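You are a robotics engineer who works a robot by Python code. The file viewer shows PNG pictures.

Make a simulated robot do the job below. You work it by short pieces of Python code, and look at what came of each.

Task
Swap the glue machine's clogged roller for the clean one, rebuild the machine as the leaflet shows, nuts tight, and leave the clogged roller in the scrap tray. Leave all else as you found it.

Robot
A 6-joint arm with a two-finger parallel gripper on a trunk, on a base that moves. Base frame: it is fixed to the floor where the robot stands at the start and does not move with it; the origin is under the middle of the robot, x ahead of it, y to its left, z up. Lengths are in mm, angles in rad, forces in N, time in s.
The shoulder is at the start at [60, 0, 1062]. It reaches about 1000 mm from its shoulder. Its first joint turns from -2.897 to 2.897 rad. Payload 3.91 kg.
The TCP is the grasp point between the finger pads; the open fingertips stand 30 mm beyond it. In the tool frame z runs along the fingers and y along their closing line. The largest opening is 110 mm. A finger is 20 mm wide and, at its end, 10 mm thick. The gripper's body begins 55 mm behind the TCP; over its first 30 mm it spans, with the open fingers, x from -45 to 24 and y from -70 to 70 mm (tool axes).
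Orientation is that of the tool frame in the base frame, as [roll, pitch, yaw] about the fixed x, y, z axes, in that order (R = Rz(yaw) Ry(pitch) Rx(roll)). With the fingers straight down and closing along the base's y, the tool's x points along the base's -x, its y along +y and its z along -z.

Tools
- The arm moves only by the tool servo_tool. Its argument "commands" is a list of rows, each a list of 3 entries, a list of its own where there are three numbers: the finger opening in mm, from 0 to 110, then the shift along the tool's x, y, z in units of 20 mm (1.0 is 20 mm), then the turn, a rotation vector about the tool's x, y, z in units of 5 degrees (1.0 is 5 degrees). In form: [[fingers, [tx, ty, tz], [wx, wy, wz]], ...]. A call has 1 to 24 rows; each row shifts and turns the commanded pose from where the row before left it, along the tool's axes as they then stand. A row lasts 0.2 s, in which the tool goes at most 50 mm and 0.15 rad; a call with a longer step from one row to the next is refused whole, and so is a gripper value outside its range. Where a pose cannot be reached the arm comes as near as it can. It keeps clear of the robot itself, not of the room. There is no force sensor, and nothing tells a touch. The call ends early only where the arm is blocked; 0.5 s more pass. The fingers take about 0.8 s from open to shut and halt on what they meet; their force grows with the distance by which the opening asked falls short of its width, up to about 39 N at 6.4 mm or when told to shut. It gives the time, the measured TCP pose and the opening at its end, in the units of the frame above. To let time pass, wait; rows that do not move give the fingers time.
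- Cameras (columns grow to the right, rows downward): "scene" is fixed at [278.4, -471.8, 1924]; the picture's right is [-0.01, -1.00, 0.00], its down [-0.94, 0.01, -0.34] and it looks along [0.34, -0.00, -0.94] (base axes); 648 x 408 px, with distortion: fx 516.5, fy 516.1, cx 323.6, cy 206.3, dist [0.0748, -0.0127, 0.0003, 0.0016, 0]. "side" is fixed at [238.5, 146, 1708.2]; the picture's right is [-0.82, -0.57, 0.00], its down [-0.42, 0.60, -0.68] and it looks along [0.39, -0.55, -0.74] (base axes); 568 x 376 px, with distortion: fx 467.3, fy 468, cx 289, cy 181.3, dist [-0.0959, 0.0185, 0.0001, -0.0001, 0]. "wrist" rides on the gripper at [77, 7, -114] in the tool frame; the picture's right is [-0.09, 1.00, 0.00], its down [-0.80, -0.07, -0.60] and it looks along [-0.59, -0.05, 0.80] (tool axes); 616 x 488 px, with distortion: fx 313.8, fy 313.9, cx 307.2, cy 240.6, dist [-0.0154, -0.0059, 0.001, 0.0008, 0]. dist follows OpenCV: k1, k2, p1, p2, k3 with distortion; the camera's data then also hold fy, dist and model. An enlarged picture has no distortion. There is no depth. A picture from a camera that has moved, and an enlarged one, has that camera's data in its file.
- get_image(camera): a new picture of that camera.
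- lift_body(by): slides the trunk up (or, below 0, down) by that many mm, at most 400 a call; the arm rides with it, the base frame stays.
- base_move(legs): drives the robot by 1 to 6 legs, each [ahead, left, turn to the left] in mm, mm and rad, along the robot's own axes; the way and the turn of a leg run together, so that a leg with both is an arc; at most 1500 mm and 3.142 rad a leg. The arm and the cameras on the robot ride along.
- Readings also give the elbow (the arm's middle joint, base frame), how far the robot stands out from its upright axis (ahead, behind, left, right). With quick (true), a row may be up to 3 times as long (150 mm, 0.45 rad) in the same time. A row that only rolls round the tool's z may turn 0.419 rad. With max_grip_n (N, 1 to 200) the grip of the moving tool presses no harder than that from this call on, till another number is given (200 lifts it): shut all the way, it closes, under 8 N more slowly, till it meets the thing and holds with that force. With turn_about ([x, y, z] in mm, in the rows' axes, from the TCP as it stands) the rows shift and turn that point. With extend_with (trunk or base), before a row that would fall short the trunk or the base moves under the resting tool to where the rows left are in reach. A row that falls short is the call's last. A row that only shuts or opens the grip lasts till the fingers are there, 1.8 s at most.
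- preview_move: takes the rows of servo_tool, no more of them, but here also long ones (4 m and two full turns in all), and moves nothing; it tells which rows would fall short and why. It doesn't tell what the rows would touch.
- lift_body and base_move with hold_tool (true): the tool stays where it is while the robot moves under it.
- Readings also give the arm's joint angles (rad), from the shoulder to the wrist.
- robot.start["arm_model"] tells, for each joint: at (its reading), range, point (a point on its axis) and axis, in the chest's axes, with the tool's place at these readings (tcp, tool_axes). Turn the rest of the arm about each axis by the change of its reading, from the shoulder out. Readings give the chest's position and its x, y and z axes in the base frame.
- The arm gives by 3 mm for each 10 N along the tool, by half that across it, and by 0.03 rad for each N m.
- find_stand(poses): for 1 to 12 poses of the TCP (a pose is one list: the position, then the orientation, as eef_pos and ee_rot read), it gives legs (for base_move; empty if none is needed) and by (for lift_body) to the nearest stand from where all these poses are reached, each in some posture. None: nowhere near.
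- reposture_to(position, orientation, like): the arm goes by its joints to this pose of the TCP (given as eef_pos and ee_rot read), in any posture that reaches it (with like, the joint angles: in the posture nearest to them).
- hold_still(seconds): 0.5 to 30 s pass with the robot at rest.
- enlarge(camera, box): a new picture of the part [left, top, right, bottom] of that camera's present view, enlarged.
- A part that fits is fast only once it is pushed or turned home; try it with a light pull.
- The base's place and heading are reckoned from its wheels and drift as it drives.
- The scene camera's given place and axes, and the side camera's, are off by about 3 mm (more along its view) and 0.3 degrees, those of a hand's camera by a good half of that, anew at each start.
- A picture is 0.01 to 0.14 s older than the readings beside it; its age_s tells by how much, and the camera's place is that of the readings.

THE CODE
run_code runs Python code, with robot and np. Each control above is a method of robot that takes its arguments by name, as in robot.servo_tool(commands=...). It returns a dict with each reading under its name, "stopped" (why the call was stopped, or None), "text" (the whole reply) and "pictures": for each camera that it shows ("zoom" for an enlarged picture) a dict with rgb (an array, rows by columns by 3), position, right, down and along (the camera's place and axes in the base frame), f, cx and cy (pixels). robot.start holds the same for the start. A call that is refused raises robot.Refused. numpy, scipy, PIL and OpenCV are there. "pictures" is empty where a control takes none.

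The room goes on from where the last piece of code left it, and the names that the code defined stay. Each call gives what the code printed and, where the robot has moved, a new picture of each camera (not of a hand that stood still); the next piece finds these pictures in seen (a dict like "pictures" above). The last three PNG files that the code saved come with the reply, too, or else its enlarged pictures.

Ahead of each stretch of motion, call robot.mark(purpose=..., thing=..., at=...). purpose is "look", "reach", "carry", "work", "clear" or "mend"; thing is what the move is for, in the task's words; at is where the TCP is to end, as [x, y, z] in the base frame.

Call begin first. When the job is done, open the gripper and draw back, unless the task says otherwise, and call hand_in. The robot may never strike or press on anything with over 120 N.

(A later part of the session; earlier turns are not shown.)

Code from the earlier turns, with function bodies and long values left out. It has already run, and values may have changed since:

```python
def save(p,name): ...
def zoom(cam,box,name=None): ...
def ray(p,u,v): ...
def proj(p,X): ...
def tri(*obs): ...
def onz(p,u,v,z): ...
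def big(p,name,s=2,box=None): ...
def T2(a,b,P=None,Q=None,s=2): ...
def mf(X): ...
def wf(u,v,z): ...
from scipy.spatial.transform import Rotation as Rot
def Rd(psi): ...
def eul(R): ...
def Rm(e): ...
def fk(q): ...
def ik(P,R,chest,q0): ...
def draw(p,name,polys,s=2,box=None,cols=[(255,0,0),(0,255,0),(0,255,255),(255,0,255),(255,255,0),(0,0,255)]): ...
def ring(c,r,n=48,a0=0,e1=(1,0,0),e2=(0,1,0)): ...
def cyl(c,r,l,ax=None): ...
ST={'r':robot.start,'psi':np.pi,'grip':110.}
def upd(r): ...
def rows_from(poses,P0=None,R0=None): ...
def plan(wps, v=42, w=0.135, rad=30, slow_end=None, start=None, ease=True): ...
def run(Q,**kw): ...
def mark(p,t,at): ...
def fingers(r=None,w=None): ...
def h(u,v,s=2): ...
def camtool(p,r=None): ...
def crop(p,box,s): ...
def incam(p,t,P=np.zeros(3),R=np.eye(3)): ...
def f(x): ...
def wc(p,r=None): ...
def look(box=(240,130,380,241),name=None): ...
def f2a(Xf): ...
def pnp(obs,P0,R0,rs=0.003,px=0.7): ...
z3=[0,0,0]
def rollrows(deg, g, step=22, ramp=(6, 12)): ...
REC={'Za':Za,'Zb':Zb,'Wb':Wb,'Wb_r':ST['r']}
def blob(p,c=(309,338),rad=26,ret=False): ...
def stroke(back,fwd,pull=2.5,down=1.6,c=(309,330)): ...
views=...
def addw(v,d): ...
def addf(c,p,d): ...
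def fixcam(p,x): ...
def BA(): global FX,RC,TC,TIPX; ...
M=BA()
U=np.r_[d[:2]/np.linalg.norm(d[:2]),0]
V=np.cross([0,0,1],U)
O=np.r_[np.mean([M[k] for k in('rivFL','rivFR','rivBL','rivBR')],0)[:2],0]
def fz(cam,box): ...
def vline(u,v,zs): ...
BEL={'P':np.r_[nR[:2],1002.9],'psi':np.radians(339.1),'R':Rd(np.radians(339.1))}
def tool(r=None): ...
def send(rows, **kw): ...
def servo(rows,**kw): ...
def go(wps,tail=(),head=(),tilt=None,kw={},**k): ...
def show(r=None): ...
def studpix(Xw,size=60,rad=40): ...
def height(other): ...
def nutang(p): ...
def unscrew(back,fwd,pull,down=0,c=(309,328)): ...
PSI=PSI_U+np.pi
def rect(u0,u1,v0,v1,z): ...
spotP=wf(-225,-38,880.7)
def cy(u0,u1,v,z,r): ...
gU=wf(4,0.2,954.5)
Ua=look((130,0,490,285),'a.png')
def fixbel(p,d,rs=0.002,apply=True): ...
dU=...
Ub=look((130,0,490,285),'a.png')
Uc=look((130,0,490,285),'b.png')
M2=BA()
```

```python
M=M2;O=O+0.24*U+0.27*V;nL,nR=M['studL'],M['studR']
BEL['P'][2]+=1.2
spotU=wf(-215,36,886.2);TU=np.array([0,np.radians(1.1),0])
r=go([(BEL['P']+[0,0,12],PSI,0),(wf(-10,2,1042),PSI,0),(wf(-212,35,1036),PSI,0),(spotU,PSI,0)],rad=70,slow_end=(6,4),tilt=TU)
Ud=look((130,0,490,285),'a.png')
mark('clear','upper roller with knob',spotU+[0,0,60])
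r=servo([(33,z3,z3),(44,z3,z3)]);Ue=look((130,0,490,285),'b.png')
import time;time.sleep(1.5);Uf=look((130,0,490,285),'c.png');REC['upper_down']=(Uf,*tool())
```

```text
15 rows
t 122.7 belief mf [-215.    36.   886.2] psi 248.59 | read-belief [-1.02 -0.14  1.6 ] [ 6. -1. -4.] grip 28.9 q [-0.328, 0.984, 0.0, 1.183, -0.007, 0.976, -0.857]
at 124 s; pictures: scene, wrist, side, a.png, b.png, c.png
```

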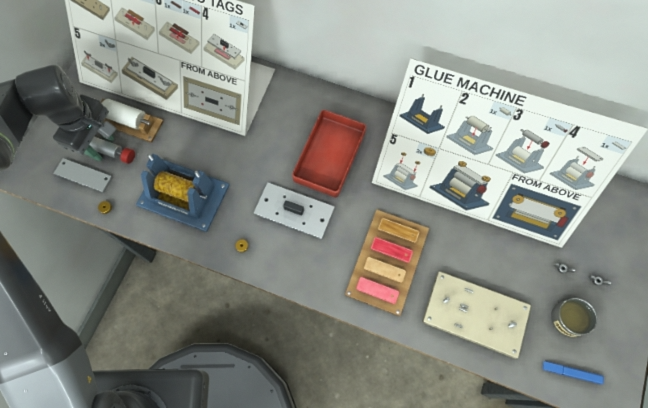

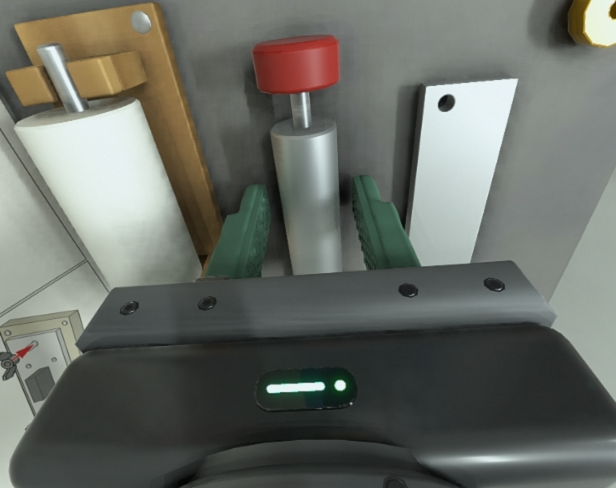

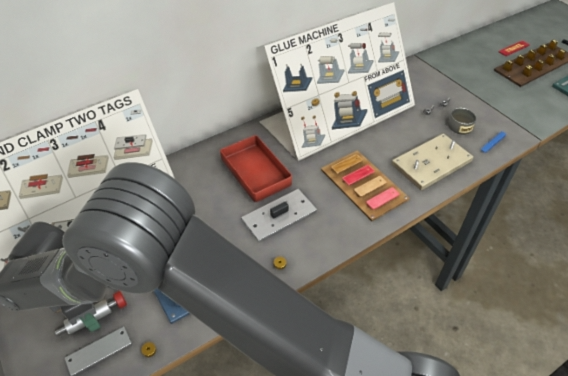

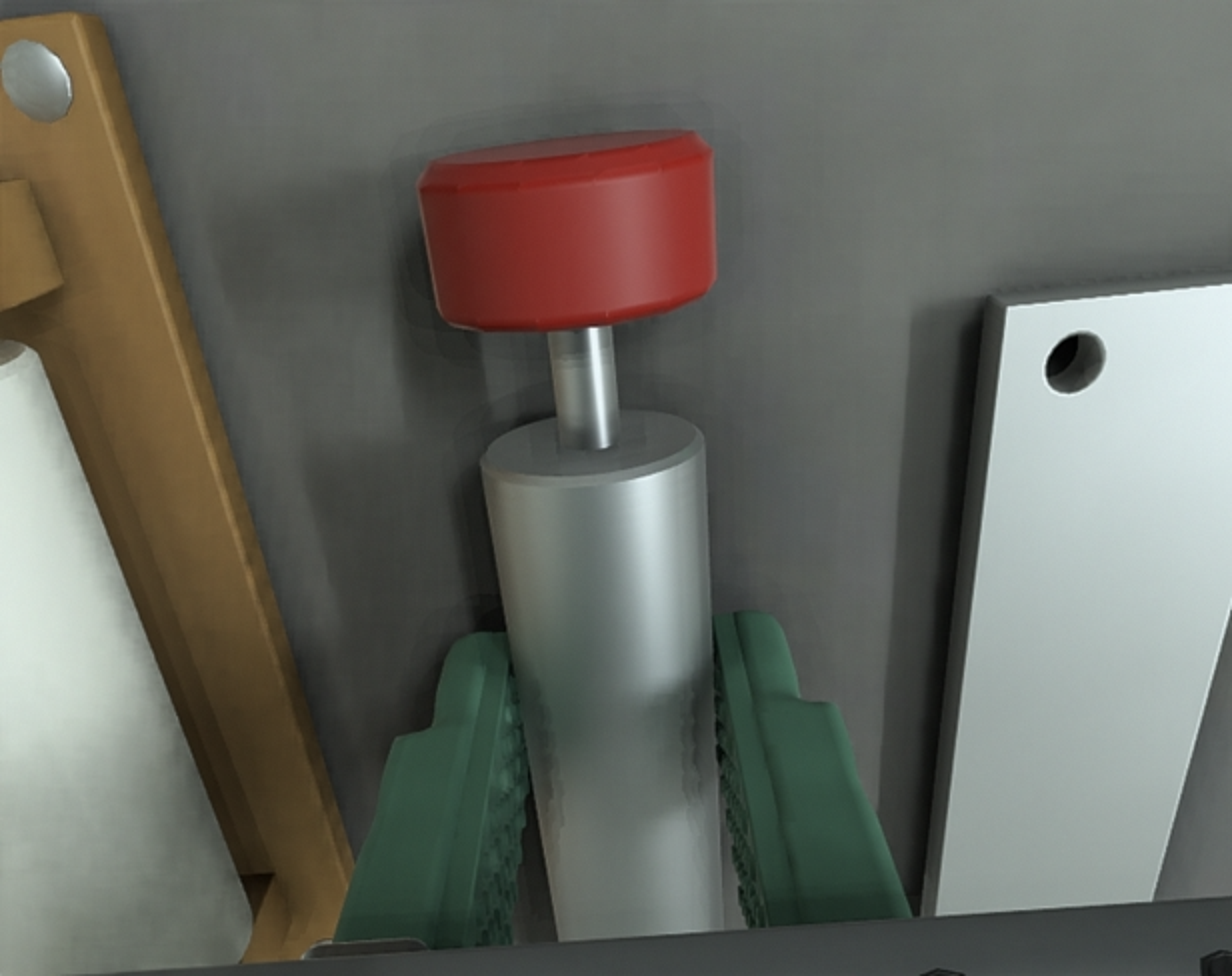

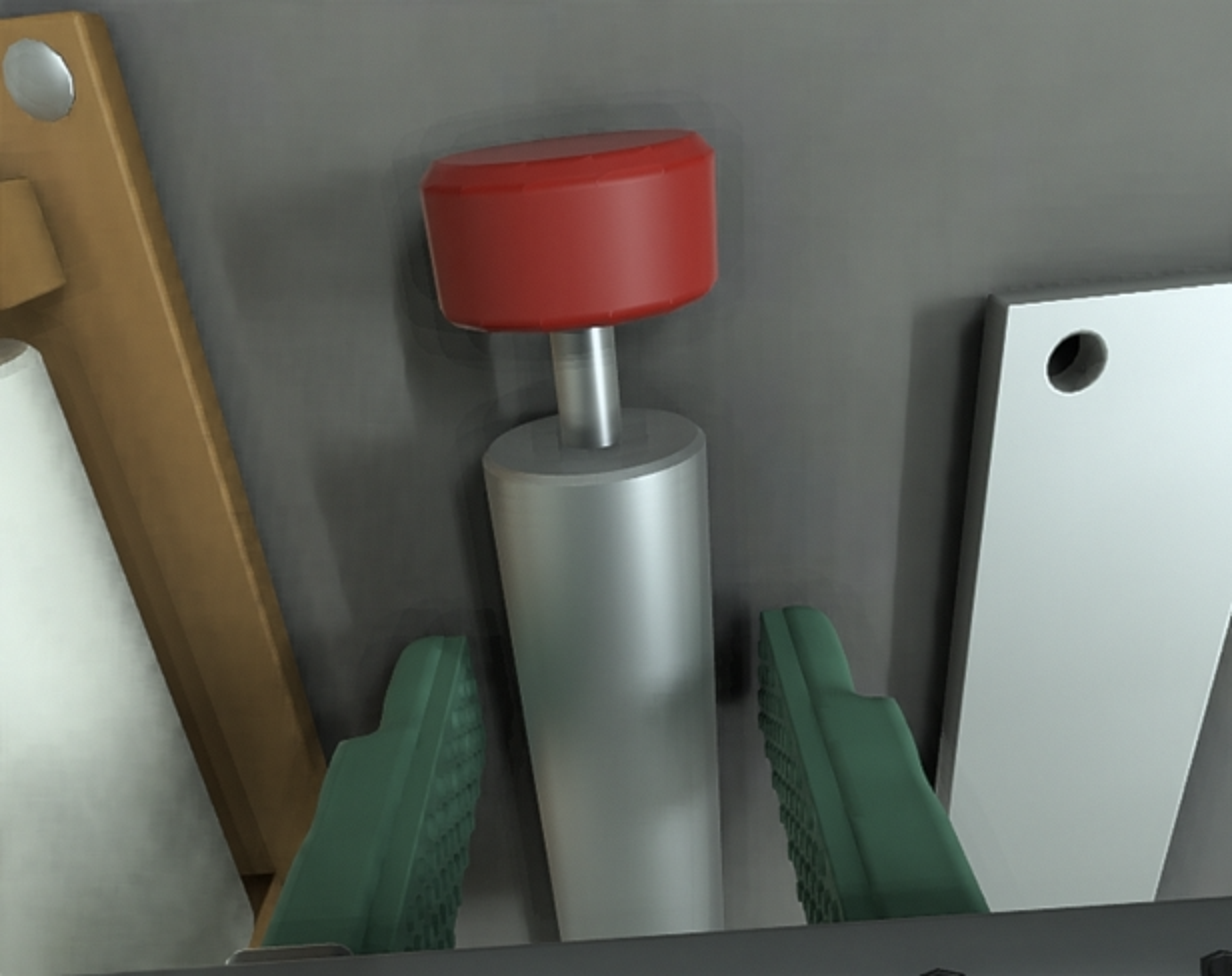

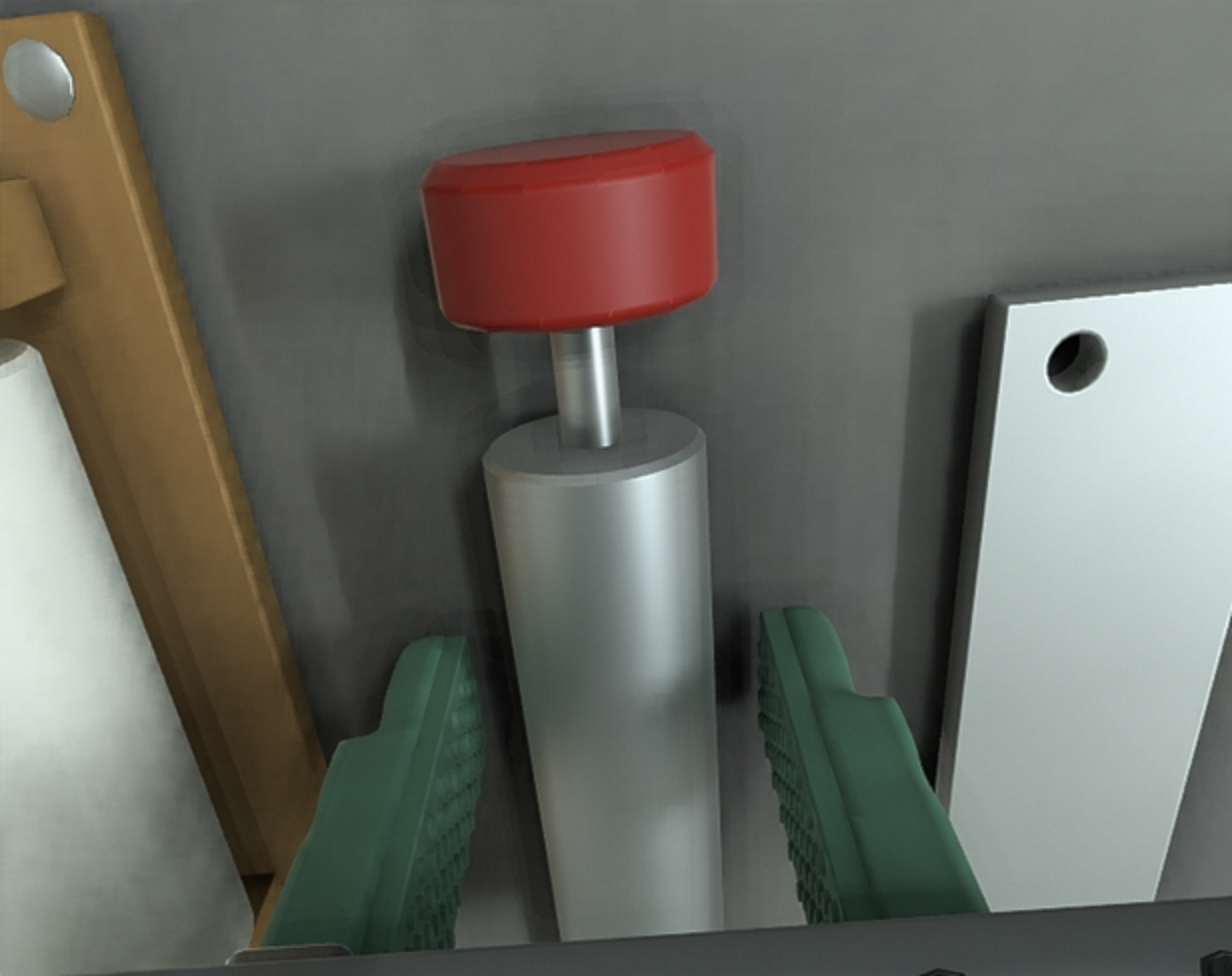

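```python
Tr1=fz('scene',[270,100,400,205]);Tr2=fz('side',[205,125,310,210])
pl=[rect(213,322,118,294,885),rect(218,317,123,289,853)]
draw(Tr1,'b.png',pl);draw(Tr2,'c.png',pl)
gC=wf(0,0.1,921)
mark('reach','clogged roller',gC)
r=go([(spotU+[0,0,30],None,44),(wf(-200,33,1040),PSI,50),(wf(0,0.1,1040),PSI,54),(gC,PSI,54)],rad=65,slow_end=(10,8),tilt=z3)
Ca=look((130,0,490,285))
draw(Ca,'a.png',cy(-43,43,0,900.3,20)+[[M[k]] for k in ('studR','rivFR','rivBR','cheekR_top_outer_front','cheekR_top_inner_front')])
```

```text
15 rows
t 127.6 belief mf [  0.    0.1 921. ] psi 248.59 | read-belief [-0.41  0.31  0.4 ] [-1. -0. -2.] grip 54.3 q [-0.019, 0.731, 0.0, 1.604, 0.003, 0.799, -1.173]
at 128 s; pictures: scene, wrist, side, b.png, c.png, a.png
```

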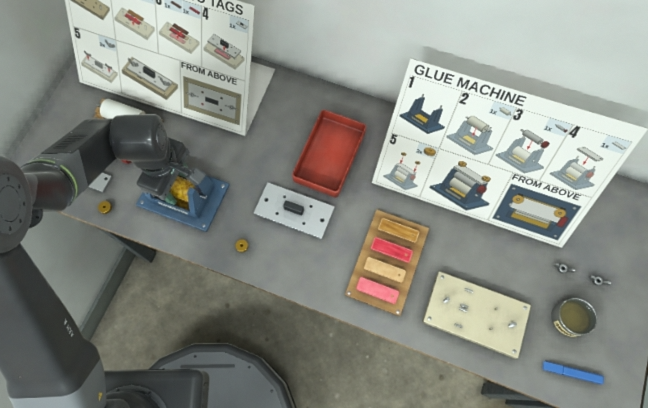

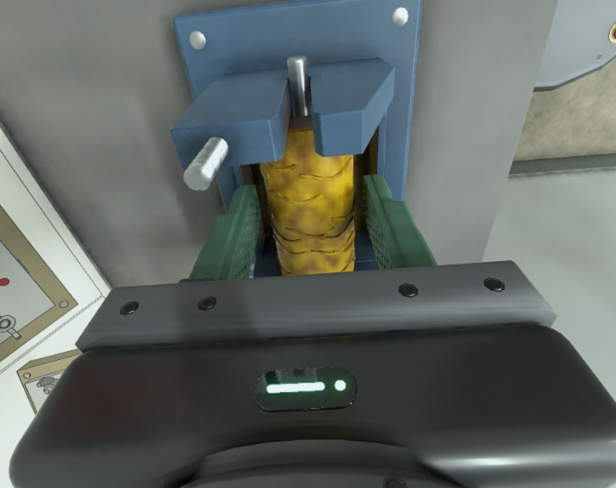

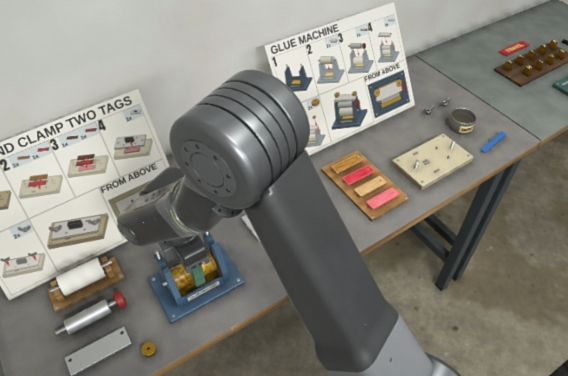

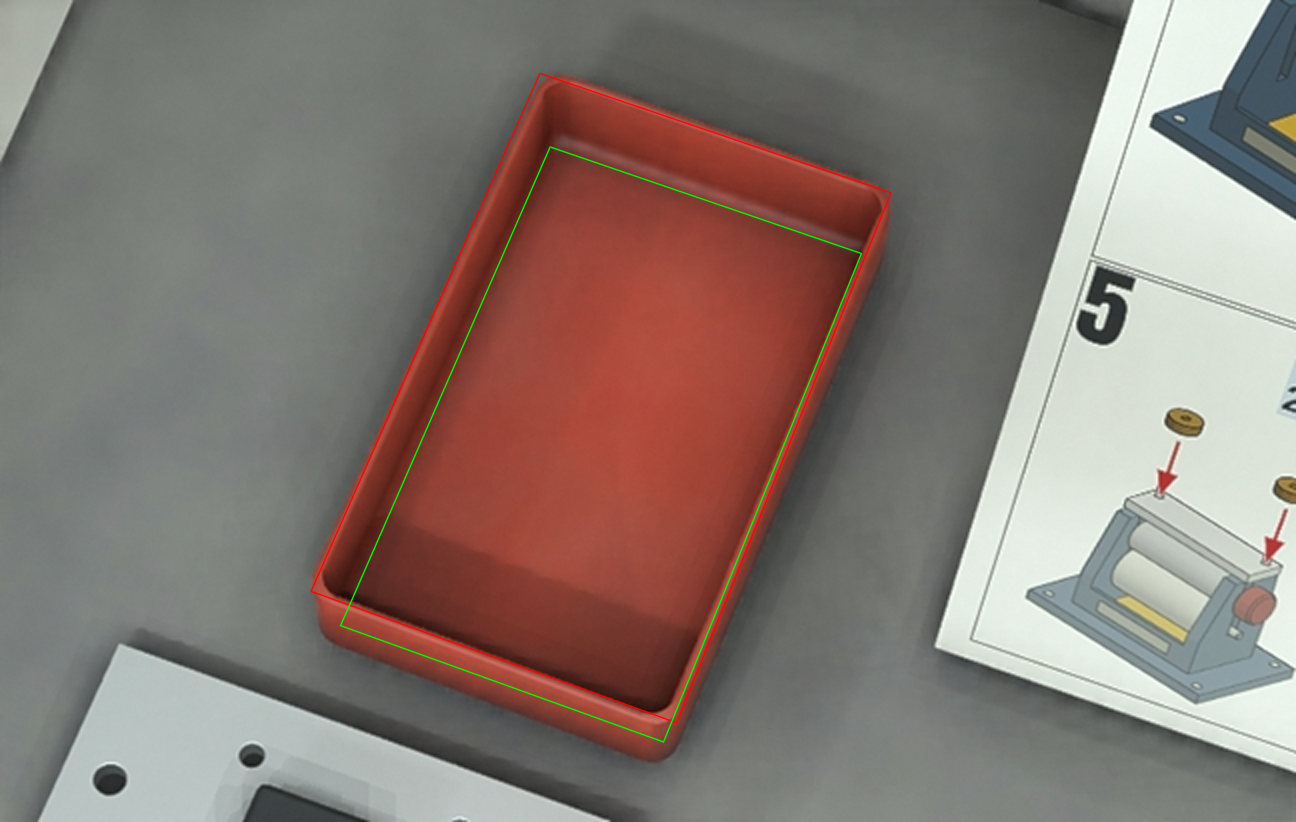

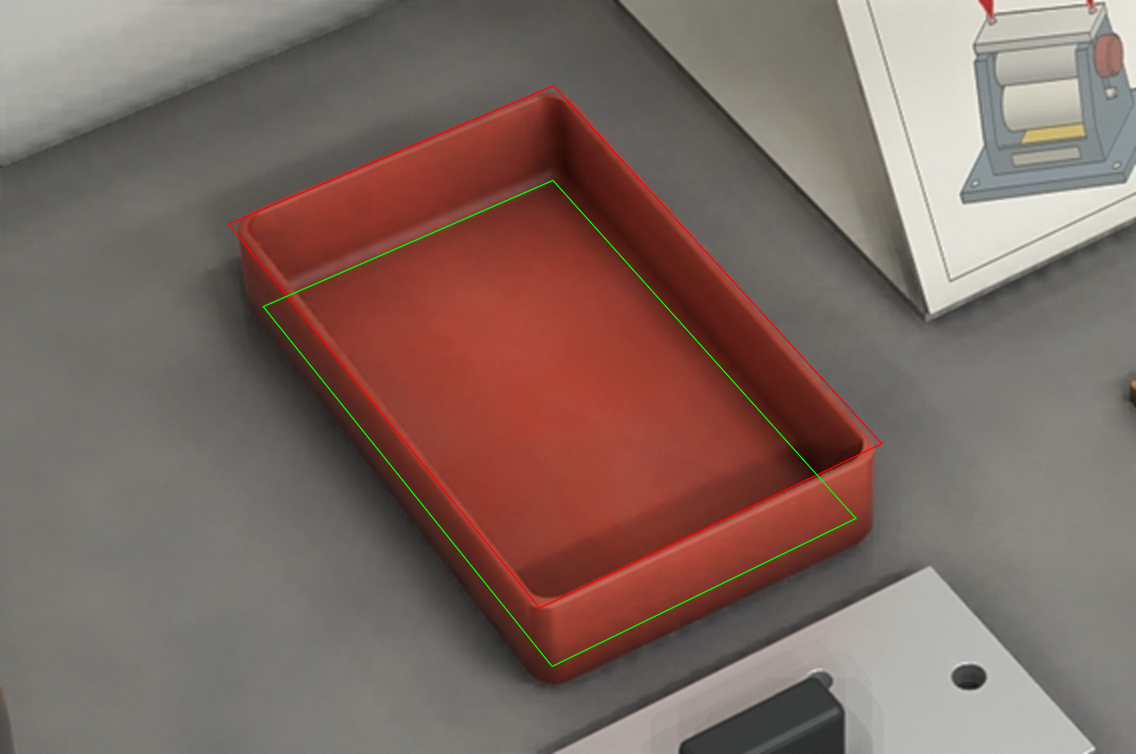

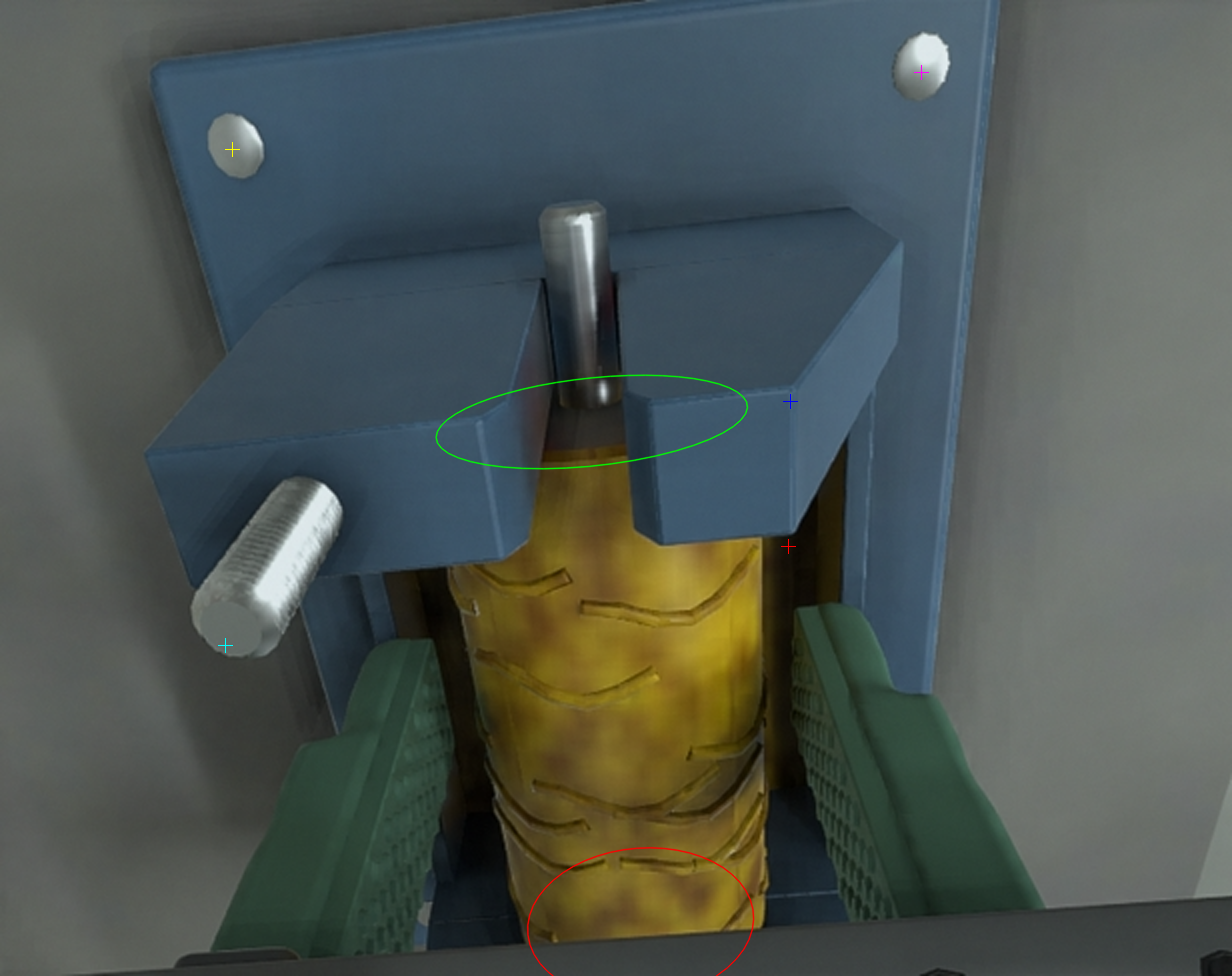

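```python
dC={'rivBR':(235,145),'rivFR':(921,66),'studR':(230,628),'cheekR_top_outer_front':(793,386),'cheekR_top_inner_front':(794,533)}
views['Ca']=(Ca,*tool());addw('Ca',dC)
fixbel(Ca,dC,rs=0.001)
BEL['R']=Rd(PSI);BEL['psi']=PSI
r=go([(wf(BEL['P']@U-O@U,0.1,BEL['P'][2]-0.01),PSI,48)],tail=(0,))
Cb=look((130,0,490,285),'a.png');REC['clog_grip']=(Cb,*tool())
spotT=wf(267.5,205,896.5)
mark('carry','clogged roller',spotT)
r=go([(BEL['P']+[0,0,72],PSI,0)],v=14)
Cc=look((130,0,490,285),'b.png');REC['clog_above']=(Cc,*tool())
```

```text
hand at [ -0.75   0.52 921.73] belief [  0.    0.1 921. ] drot [-0.97  0.68 -0.55] res [-0.27 -0.96  0.62 -0.21  0.49  0.05  0.24  0.42 -1.09  0.16]
2 rows
t 129.3 belief mf [ -0.75   0.1  921.72] psi 248.59 | read-belief [-1.18 -0.39 -0.12] [ 4. -1. -5.] grip 42.5 q [-0.017, 0.73, 0.0, 1.606, 0.014, 0.798, -1.182]
6 rows
t 131.0 belief mf [ -0.75   0.1  993.72] psi 248.59 | read-belief [-1.48 -1.59  0.58] [ 2. -0. -5.] grip 42.5 q [-0.016, 0.602, 0.0, 1.559, 0.01, 0.974, -1.18]
at 131 s; pictures: scene, wrist, side, a.png, b.png
```

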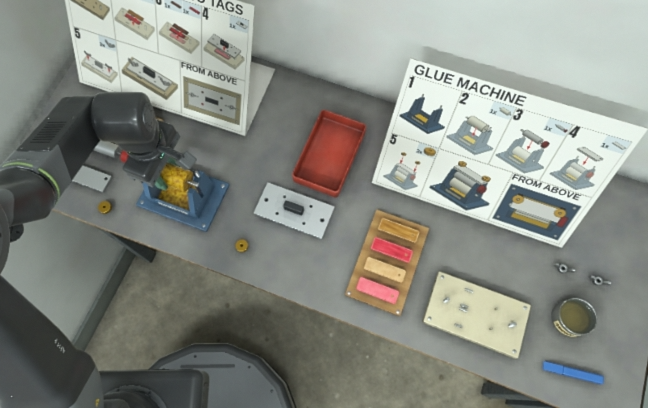

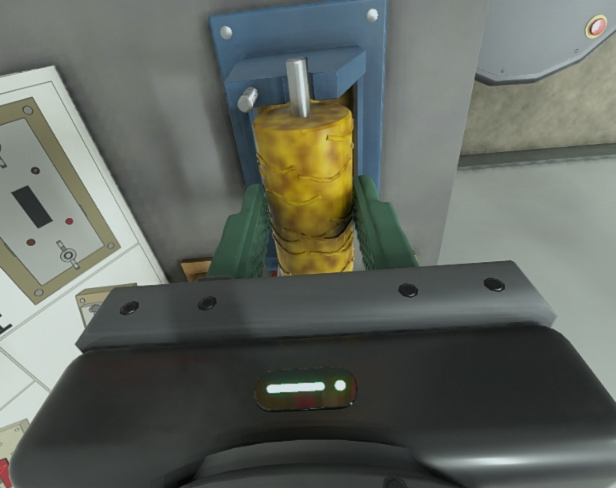

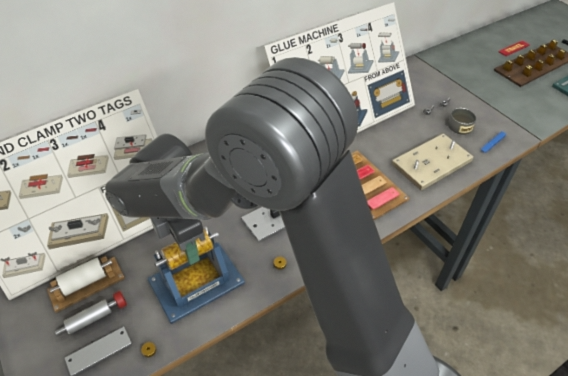

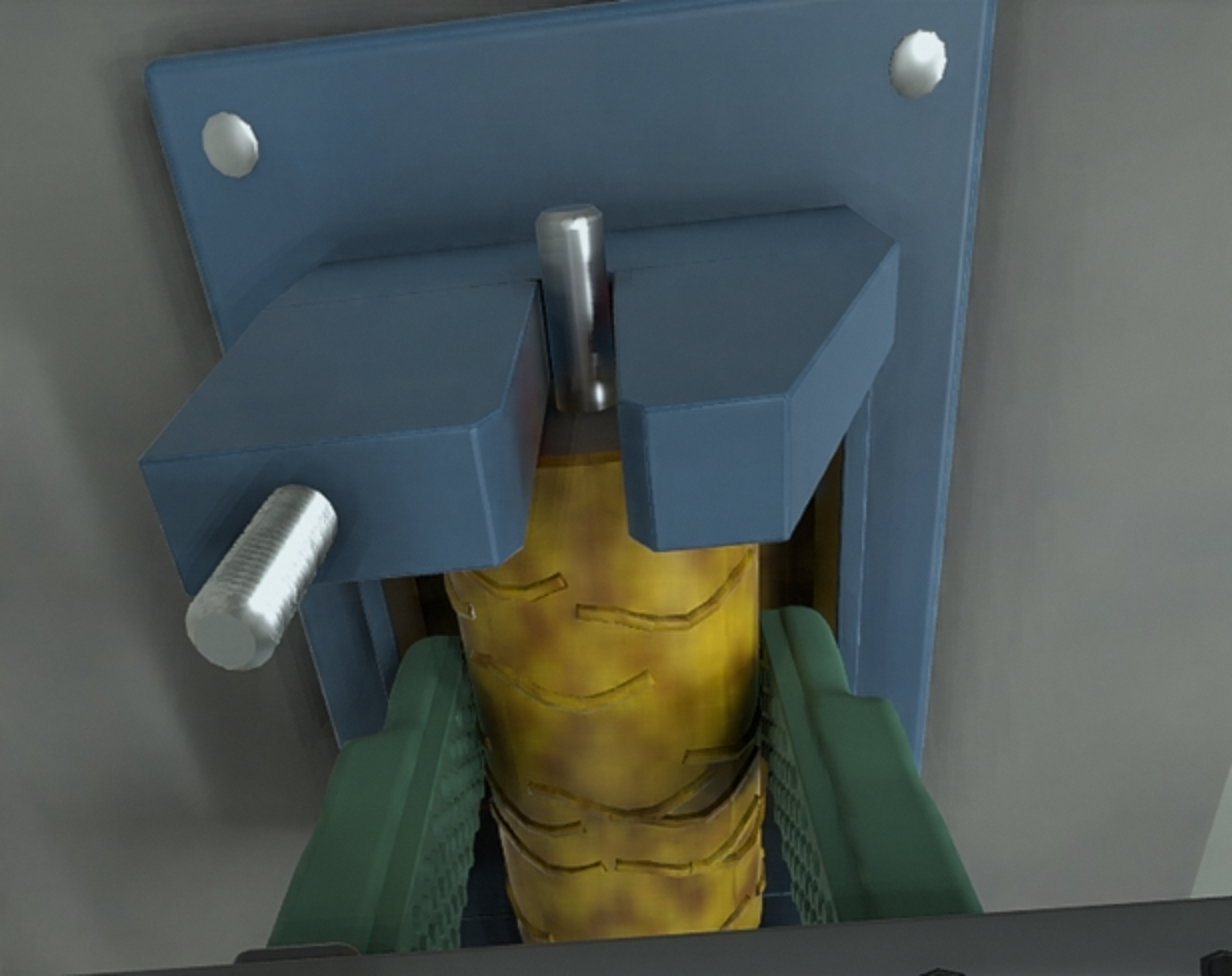

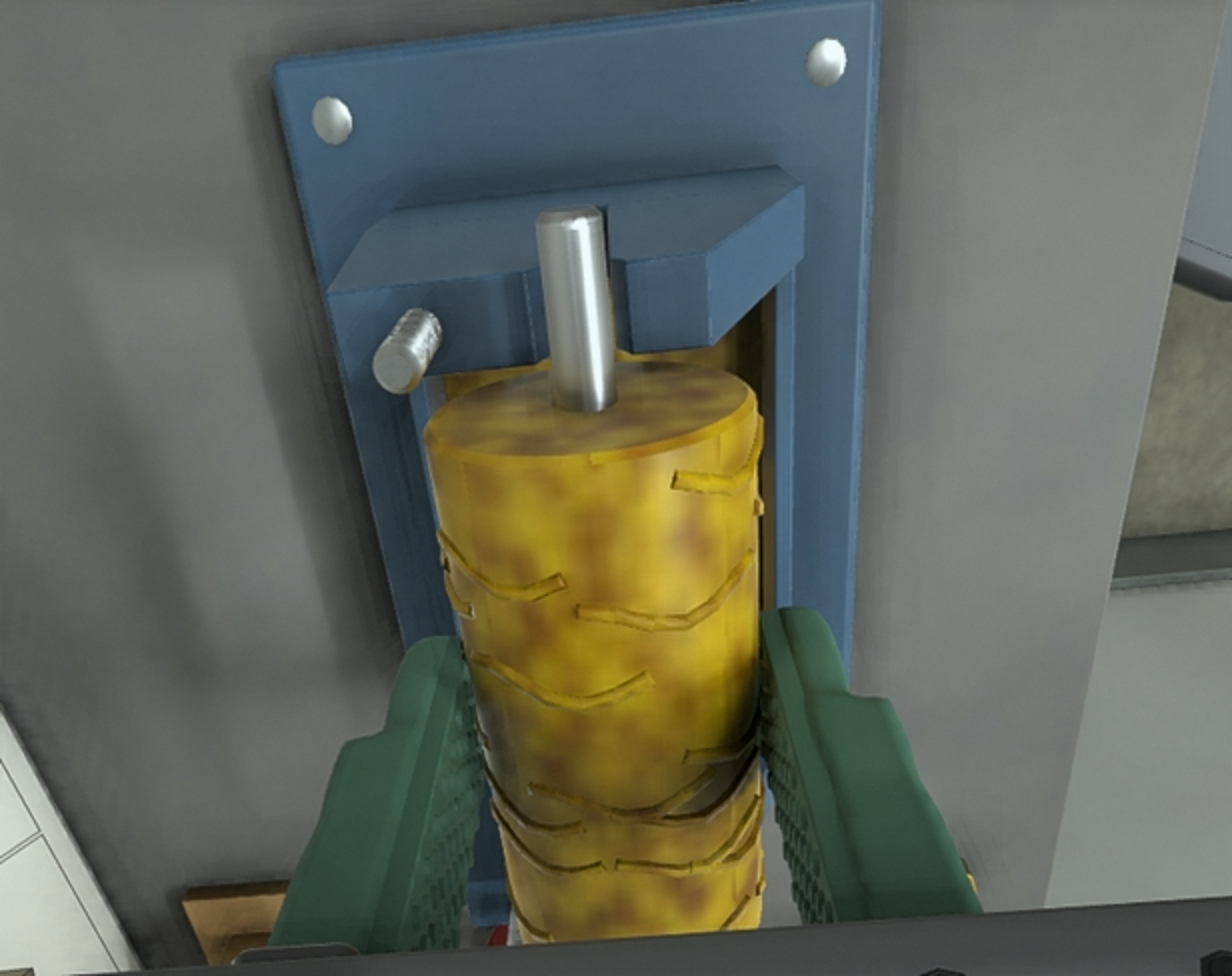

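```python
spotT=wf(267.5,205,897.0);PT=PSI-np.pi/2
r=go([(BEL['P']+[0,0,30],PSI,0),(wf(15,5,1060),PSI-0.08,0),(wf(262,200,1020),PT+0.03,0),(spotT+[0,0,50],PT,0),(spotT,PT,0)],rad=70,slow_end=(6,4),w=0.145)
Ta=look((130,0,490,285),'a.png')
mark('clear','clogged roller',spotT+[0,0,80])
r=servo([(47,z3,z3),(55,z3,z3)]);Tb=look((130,0,490,285),'b.png')
```

```text
20 rows
t 135.2 belief mf [267.5 205.  897. ] psi 158.59 | read-belief [-1.7  -0.45  1.9 ] [-3. -5.  3.] grip 42.5 q [0.494, 1.124, 0.0, 0.848, 0.007, 1.161, -0.124]
at 136 s; pictures: scene, wrist, side, a.png, b.png
```

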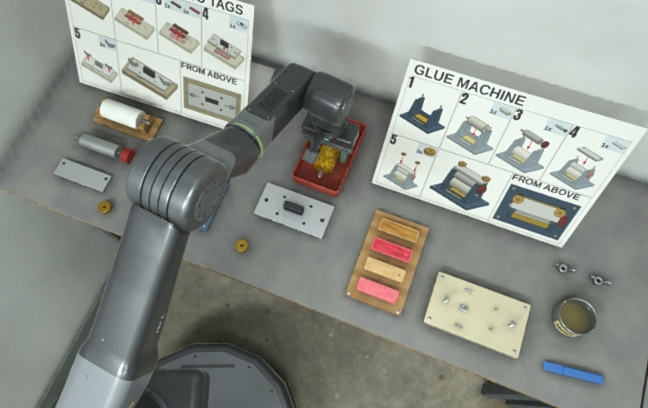

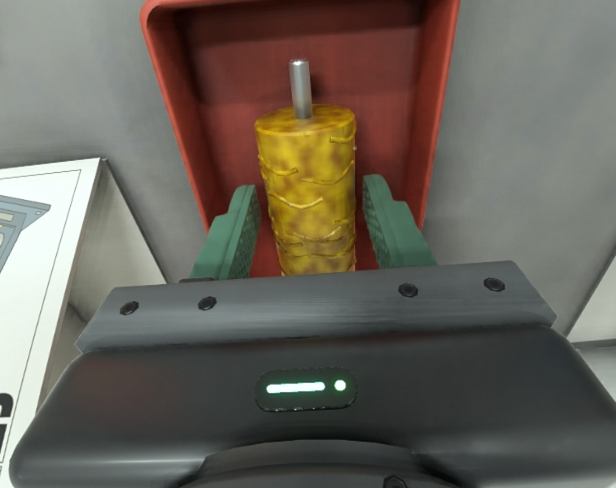

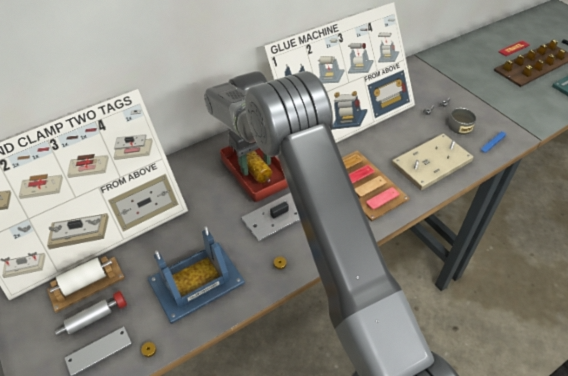

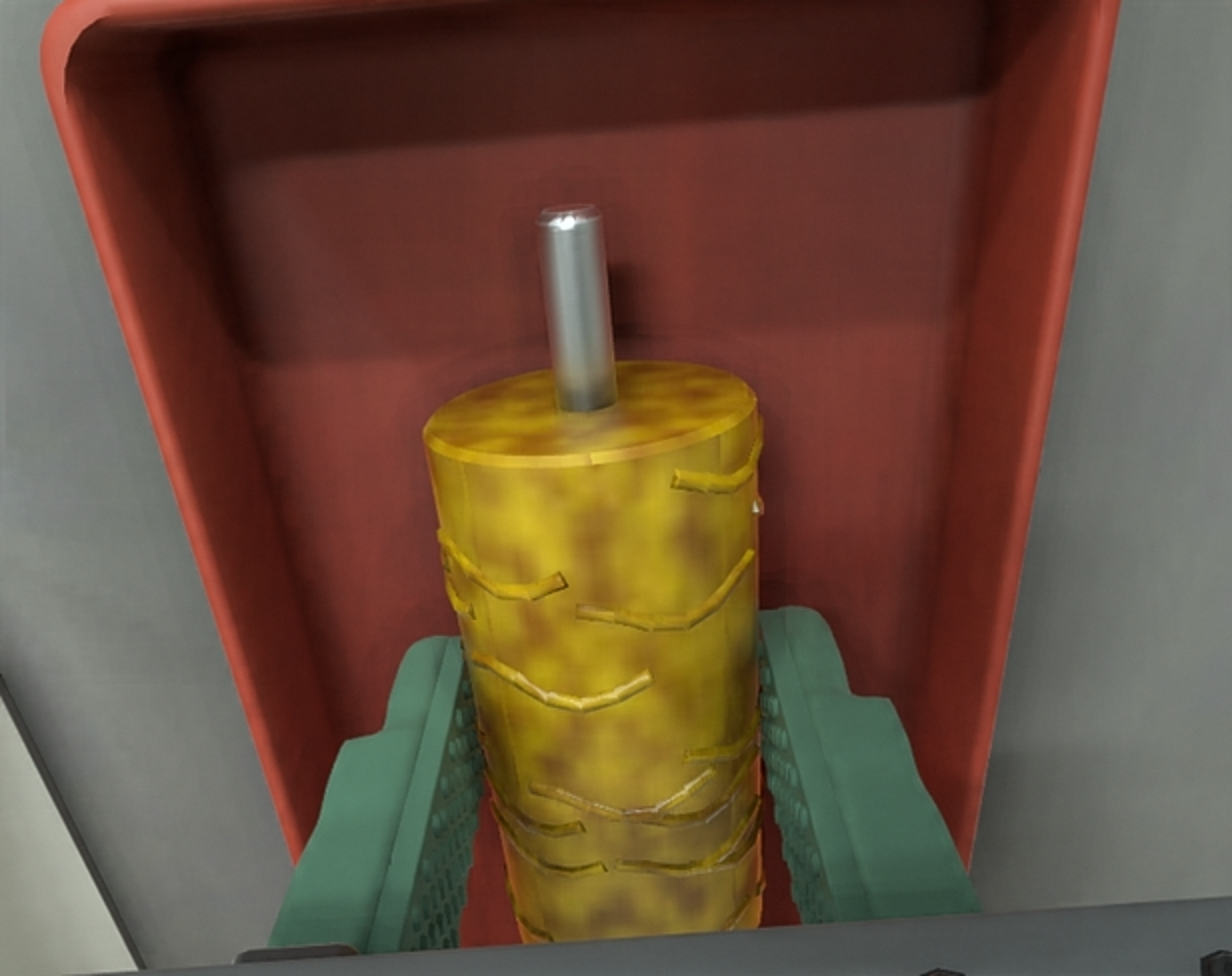

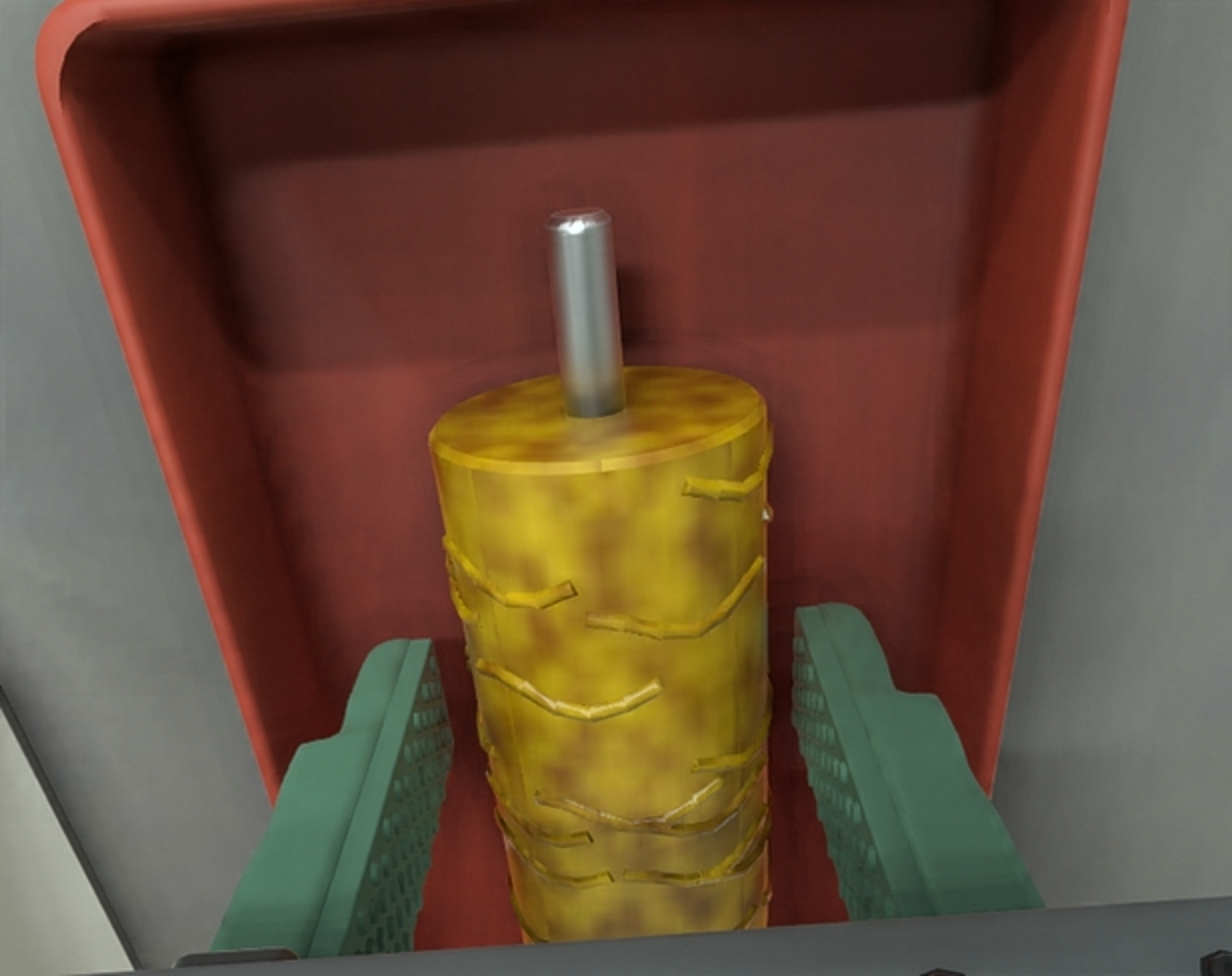

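```python
cc=(M['caxL']+M['caxR'])/2;print(mf(cc));gN=np.r_[cc[:2],cc[2]+21.0]
mark('reach','clean roller',gN)
r=go([(spotT+[0,0,50],PT,55),(wf(245,185,1020),PT+0.15,55),(wf(40,105,1045),PT+1.0,55),(gN+[0,0,120]-8*V,PSI,55),(gN+[0,0,40],PSI,55),(gN,PSI,55)],rad=70,slow_end=(10,8),w=0.145,v=46)
Na=look((130,0,490,285))
c=mf(cc);draw(Na,'a.png',cy(c[0]-43,c[0]+43,c[1],c[2],21)+cy(c[0]+43,c[0]+65,c[1],c[2],4)+[[M['crivR']]])
```

```text
[-200.21  119.71  884.66]
21 rows
t 141.1 belief mf [-200.21  119.71  905.66] psi 248.59 | read-belief [ 0.24 -2.11  0.34] [ 2. -6. -3.] grip 54.6 q [-0.225, 1.073, 0.0, 0.923, 0.005, 1.133, -0.969]
at 141 s; pictures: scene, wrist, side, a.png
```

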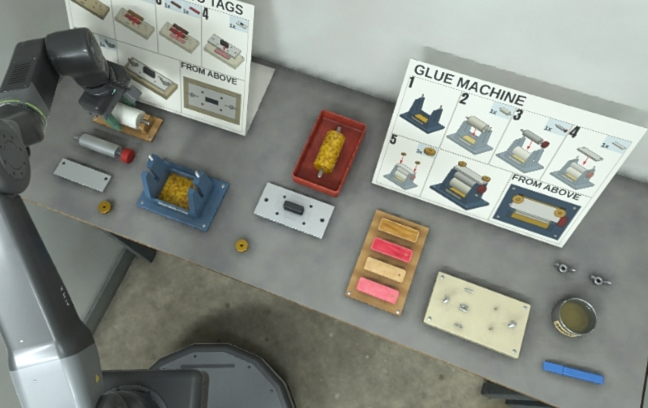

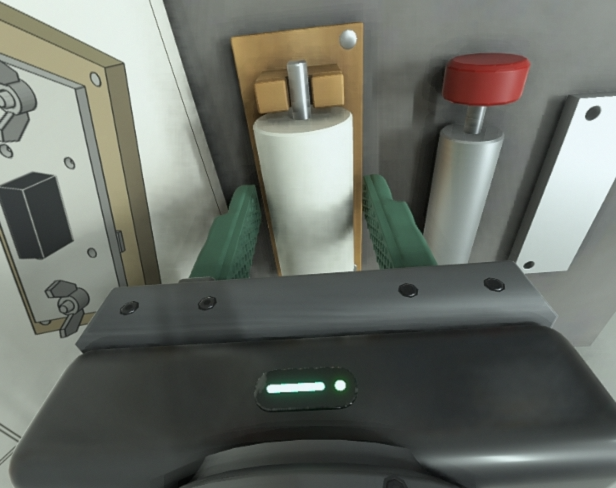

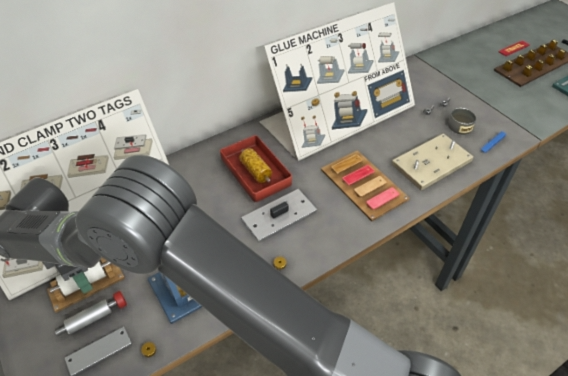

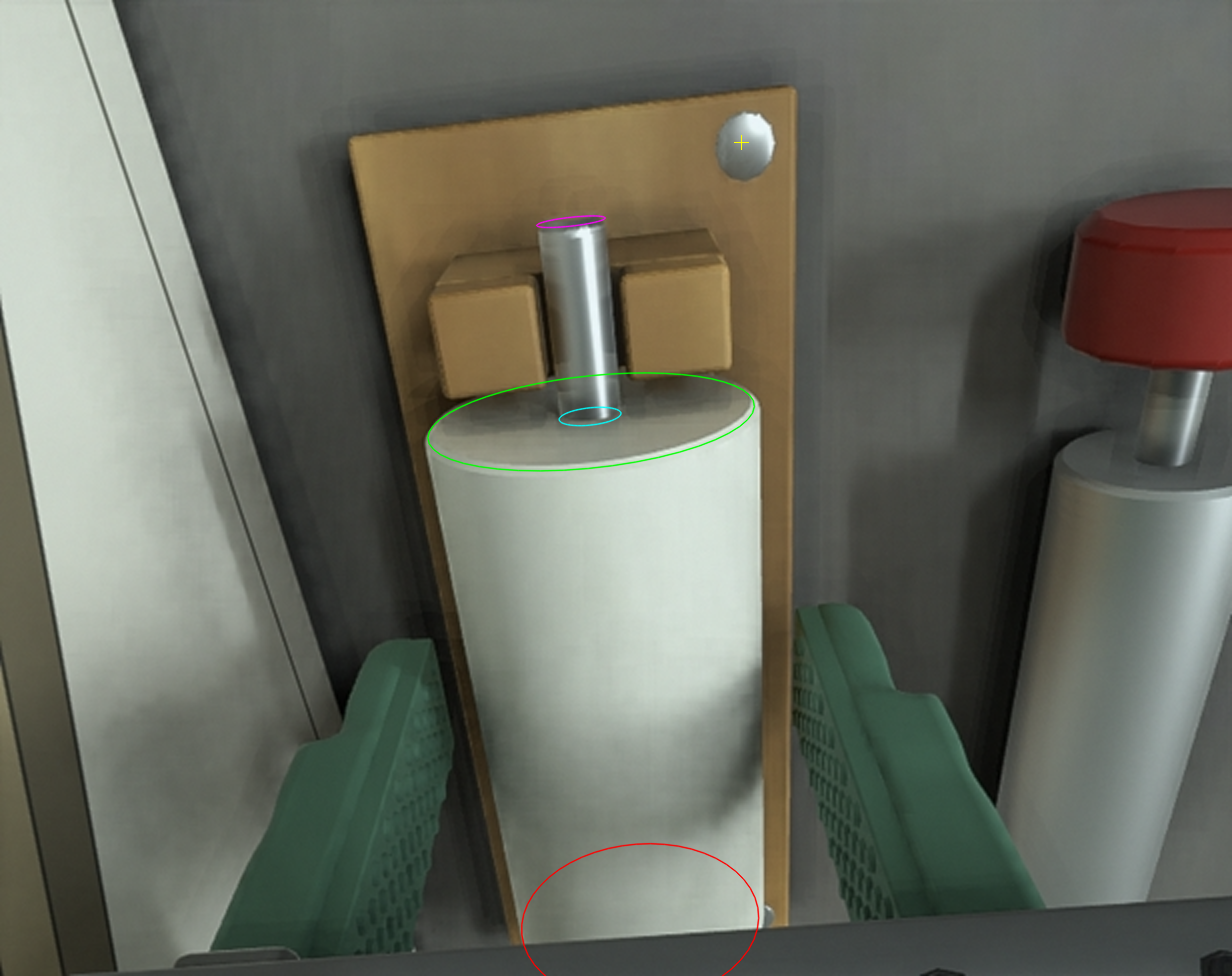

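```python
r=servo([(0,z3,z3)]);show()
Nb=look((130,0,490,285),'b.png')
mark('carry','clean roller',wf(0,0.1,921))
r=go([(gN+[0,0,35],PSI,0),(wf(-192,108,1052),PSI,0),(wf(0,0.1,1056),PSI,0),(wf(0,0.1,1004),PSI,0)],rad=65,slow_end=(5,8))
Nc=look((130,0,490,285))
draw(Nc,'a.png',cy(-43,43,0.1,983,21)+[[M[k]] for k in ('studR','rivFR','rivBR','cheekR_top_outer_front','cheekR_top_inner_front')])
K1=fz('scene',[130,135,238,225]);K2=fz('side',[143,205,249,315]);big(K2,'c.png')
```

```text
t 142.6 belief mf [-200.21  119.71  905.66] psi 248.59 | read-belief [-0.06 -2.01  0.24] [-0. -1. -3.] grip 42.5 q [-0.225, 1.073, 0.0, 0.922, 0.005, 1.136, -0.967]
13 rows
t 145.6 belief mf [   0.     0.1 1004. ] psi 248.59 | read-belief [-0.31 -1.69  0.5 ] [ 2. -1. -3.] grip 42.5 q [-0.016, 0.586, 0.0, 1.548, 0.007, 0.998, -1.178]
at 146 s; pictures: scene, wrist, side, b.png, a.png, c.png
```

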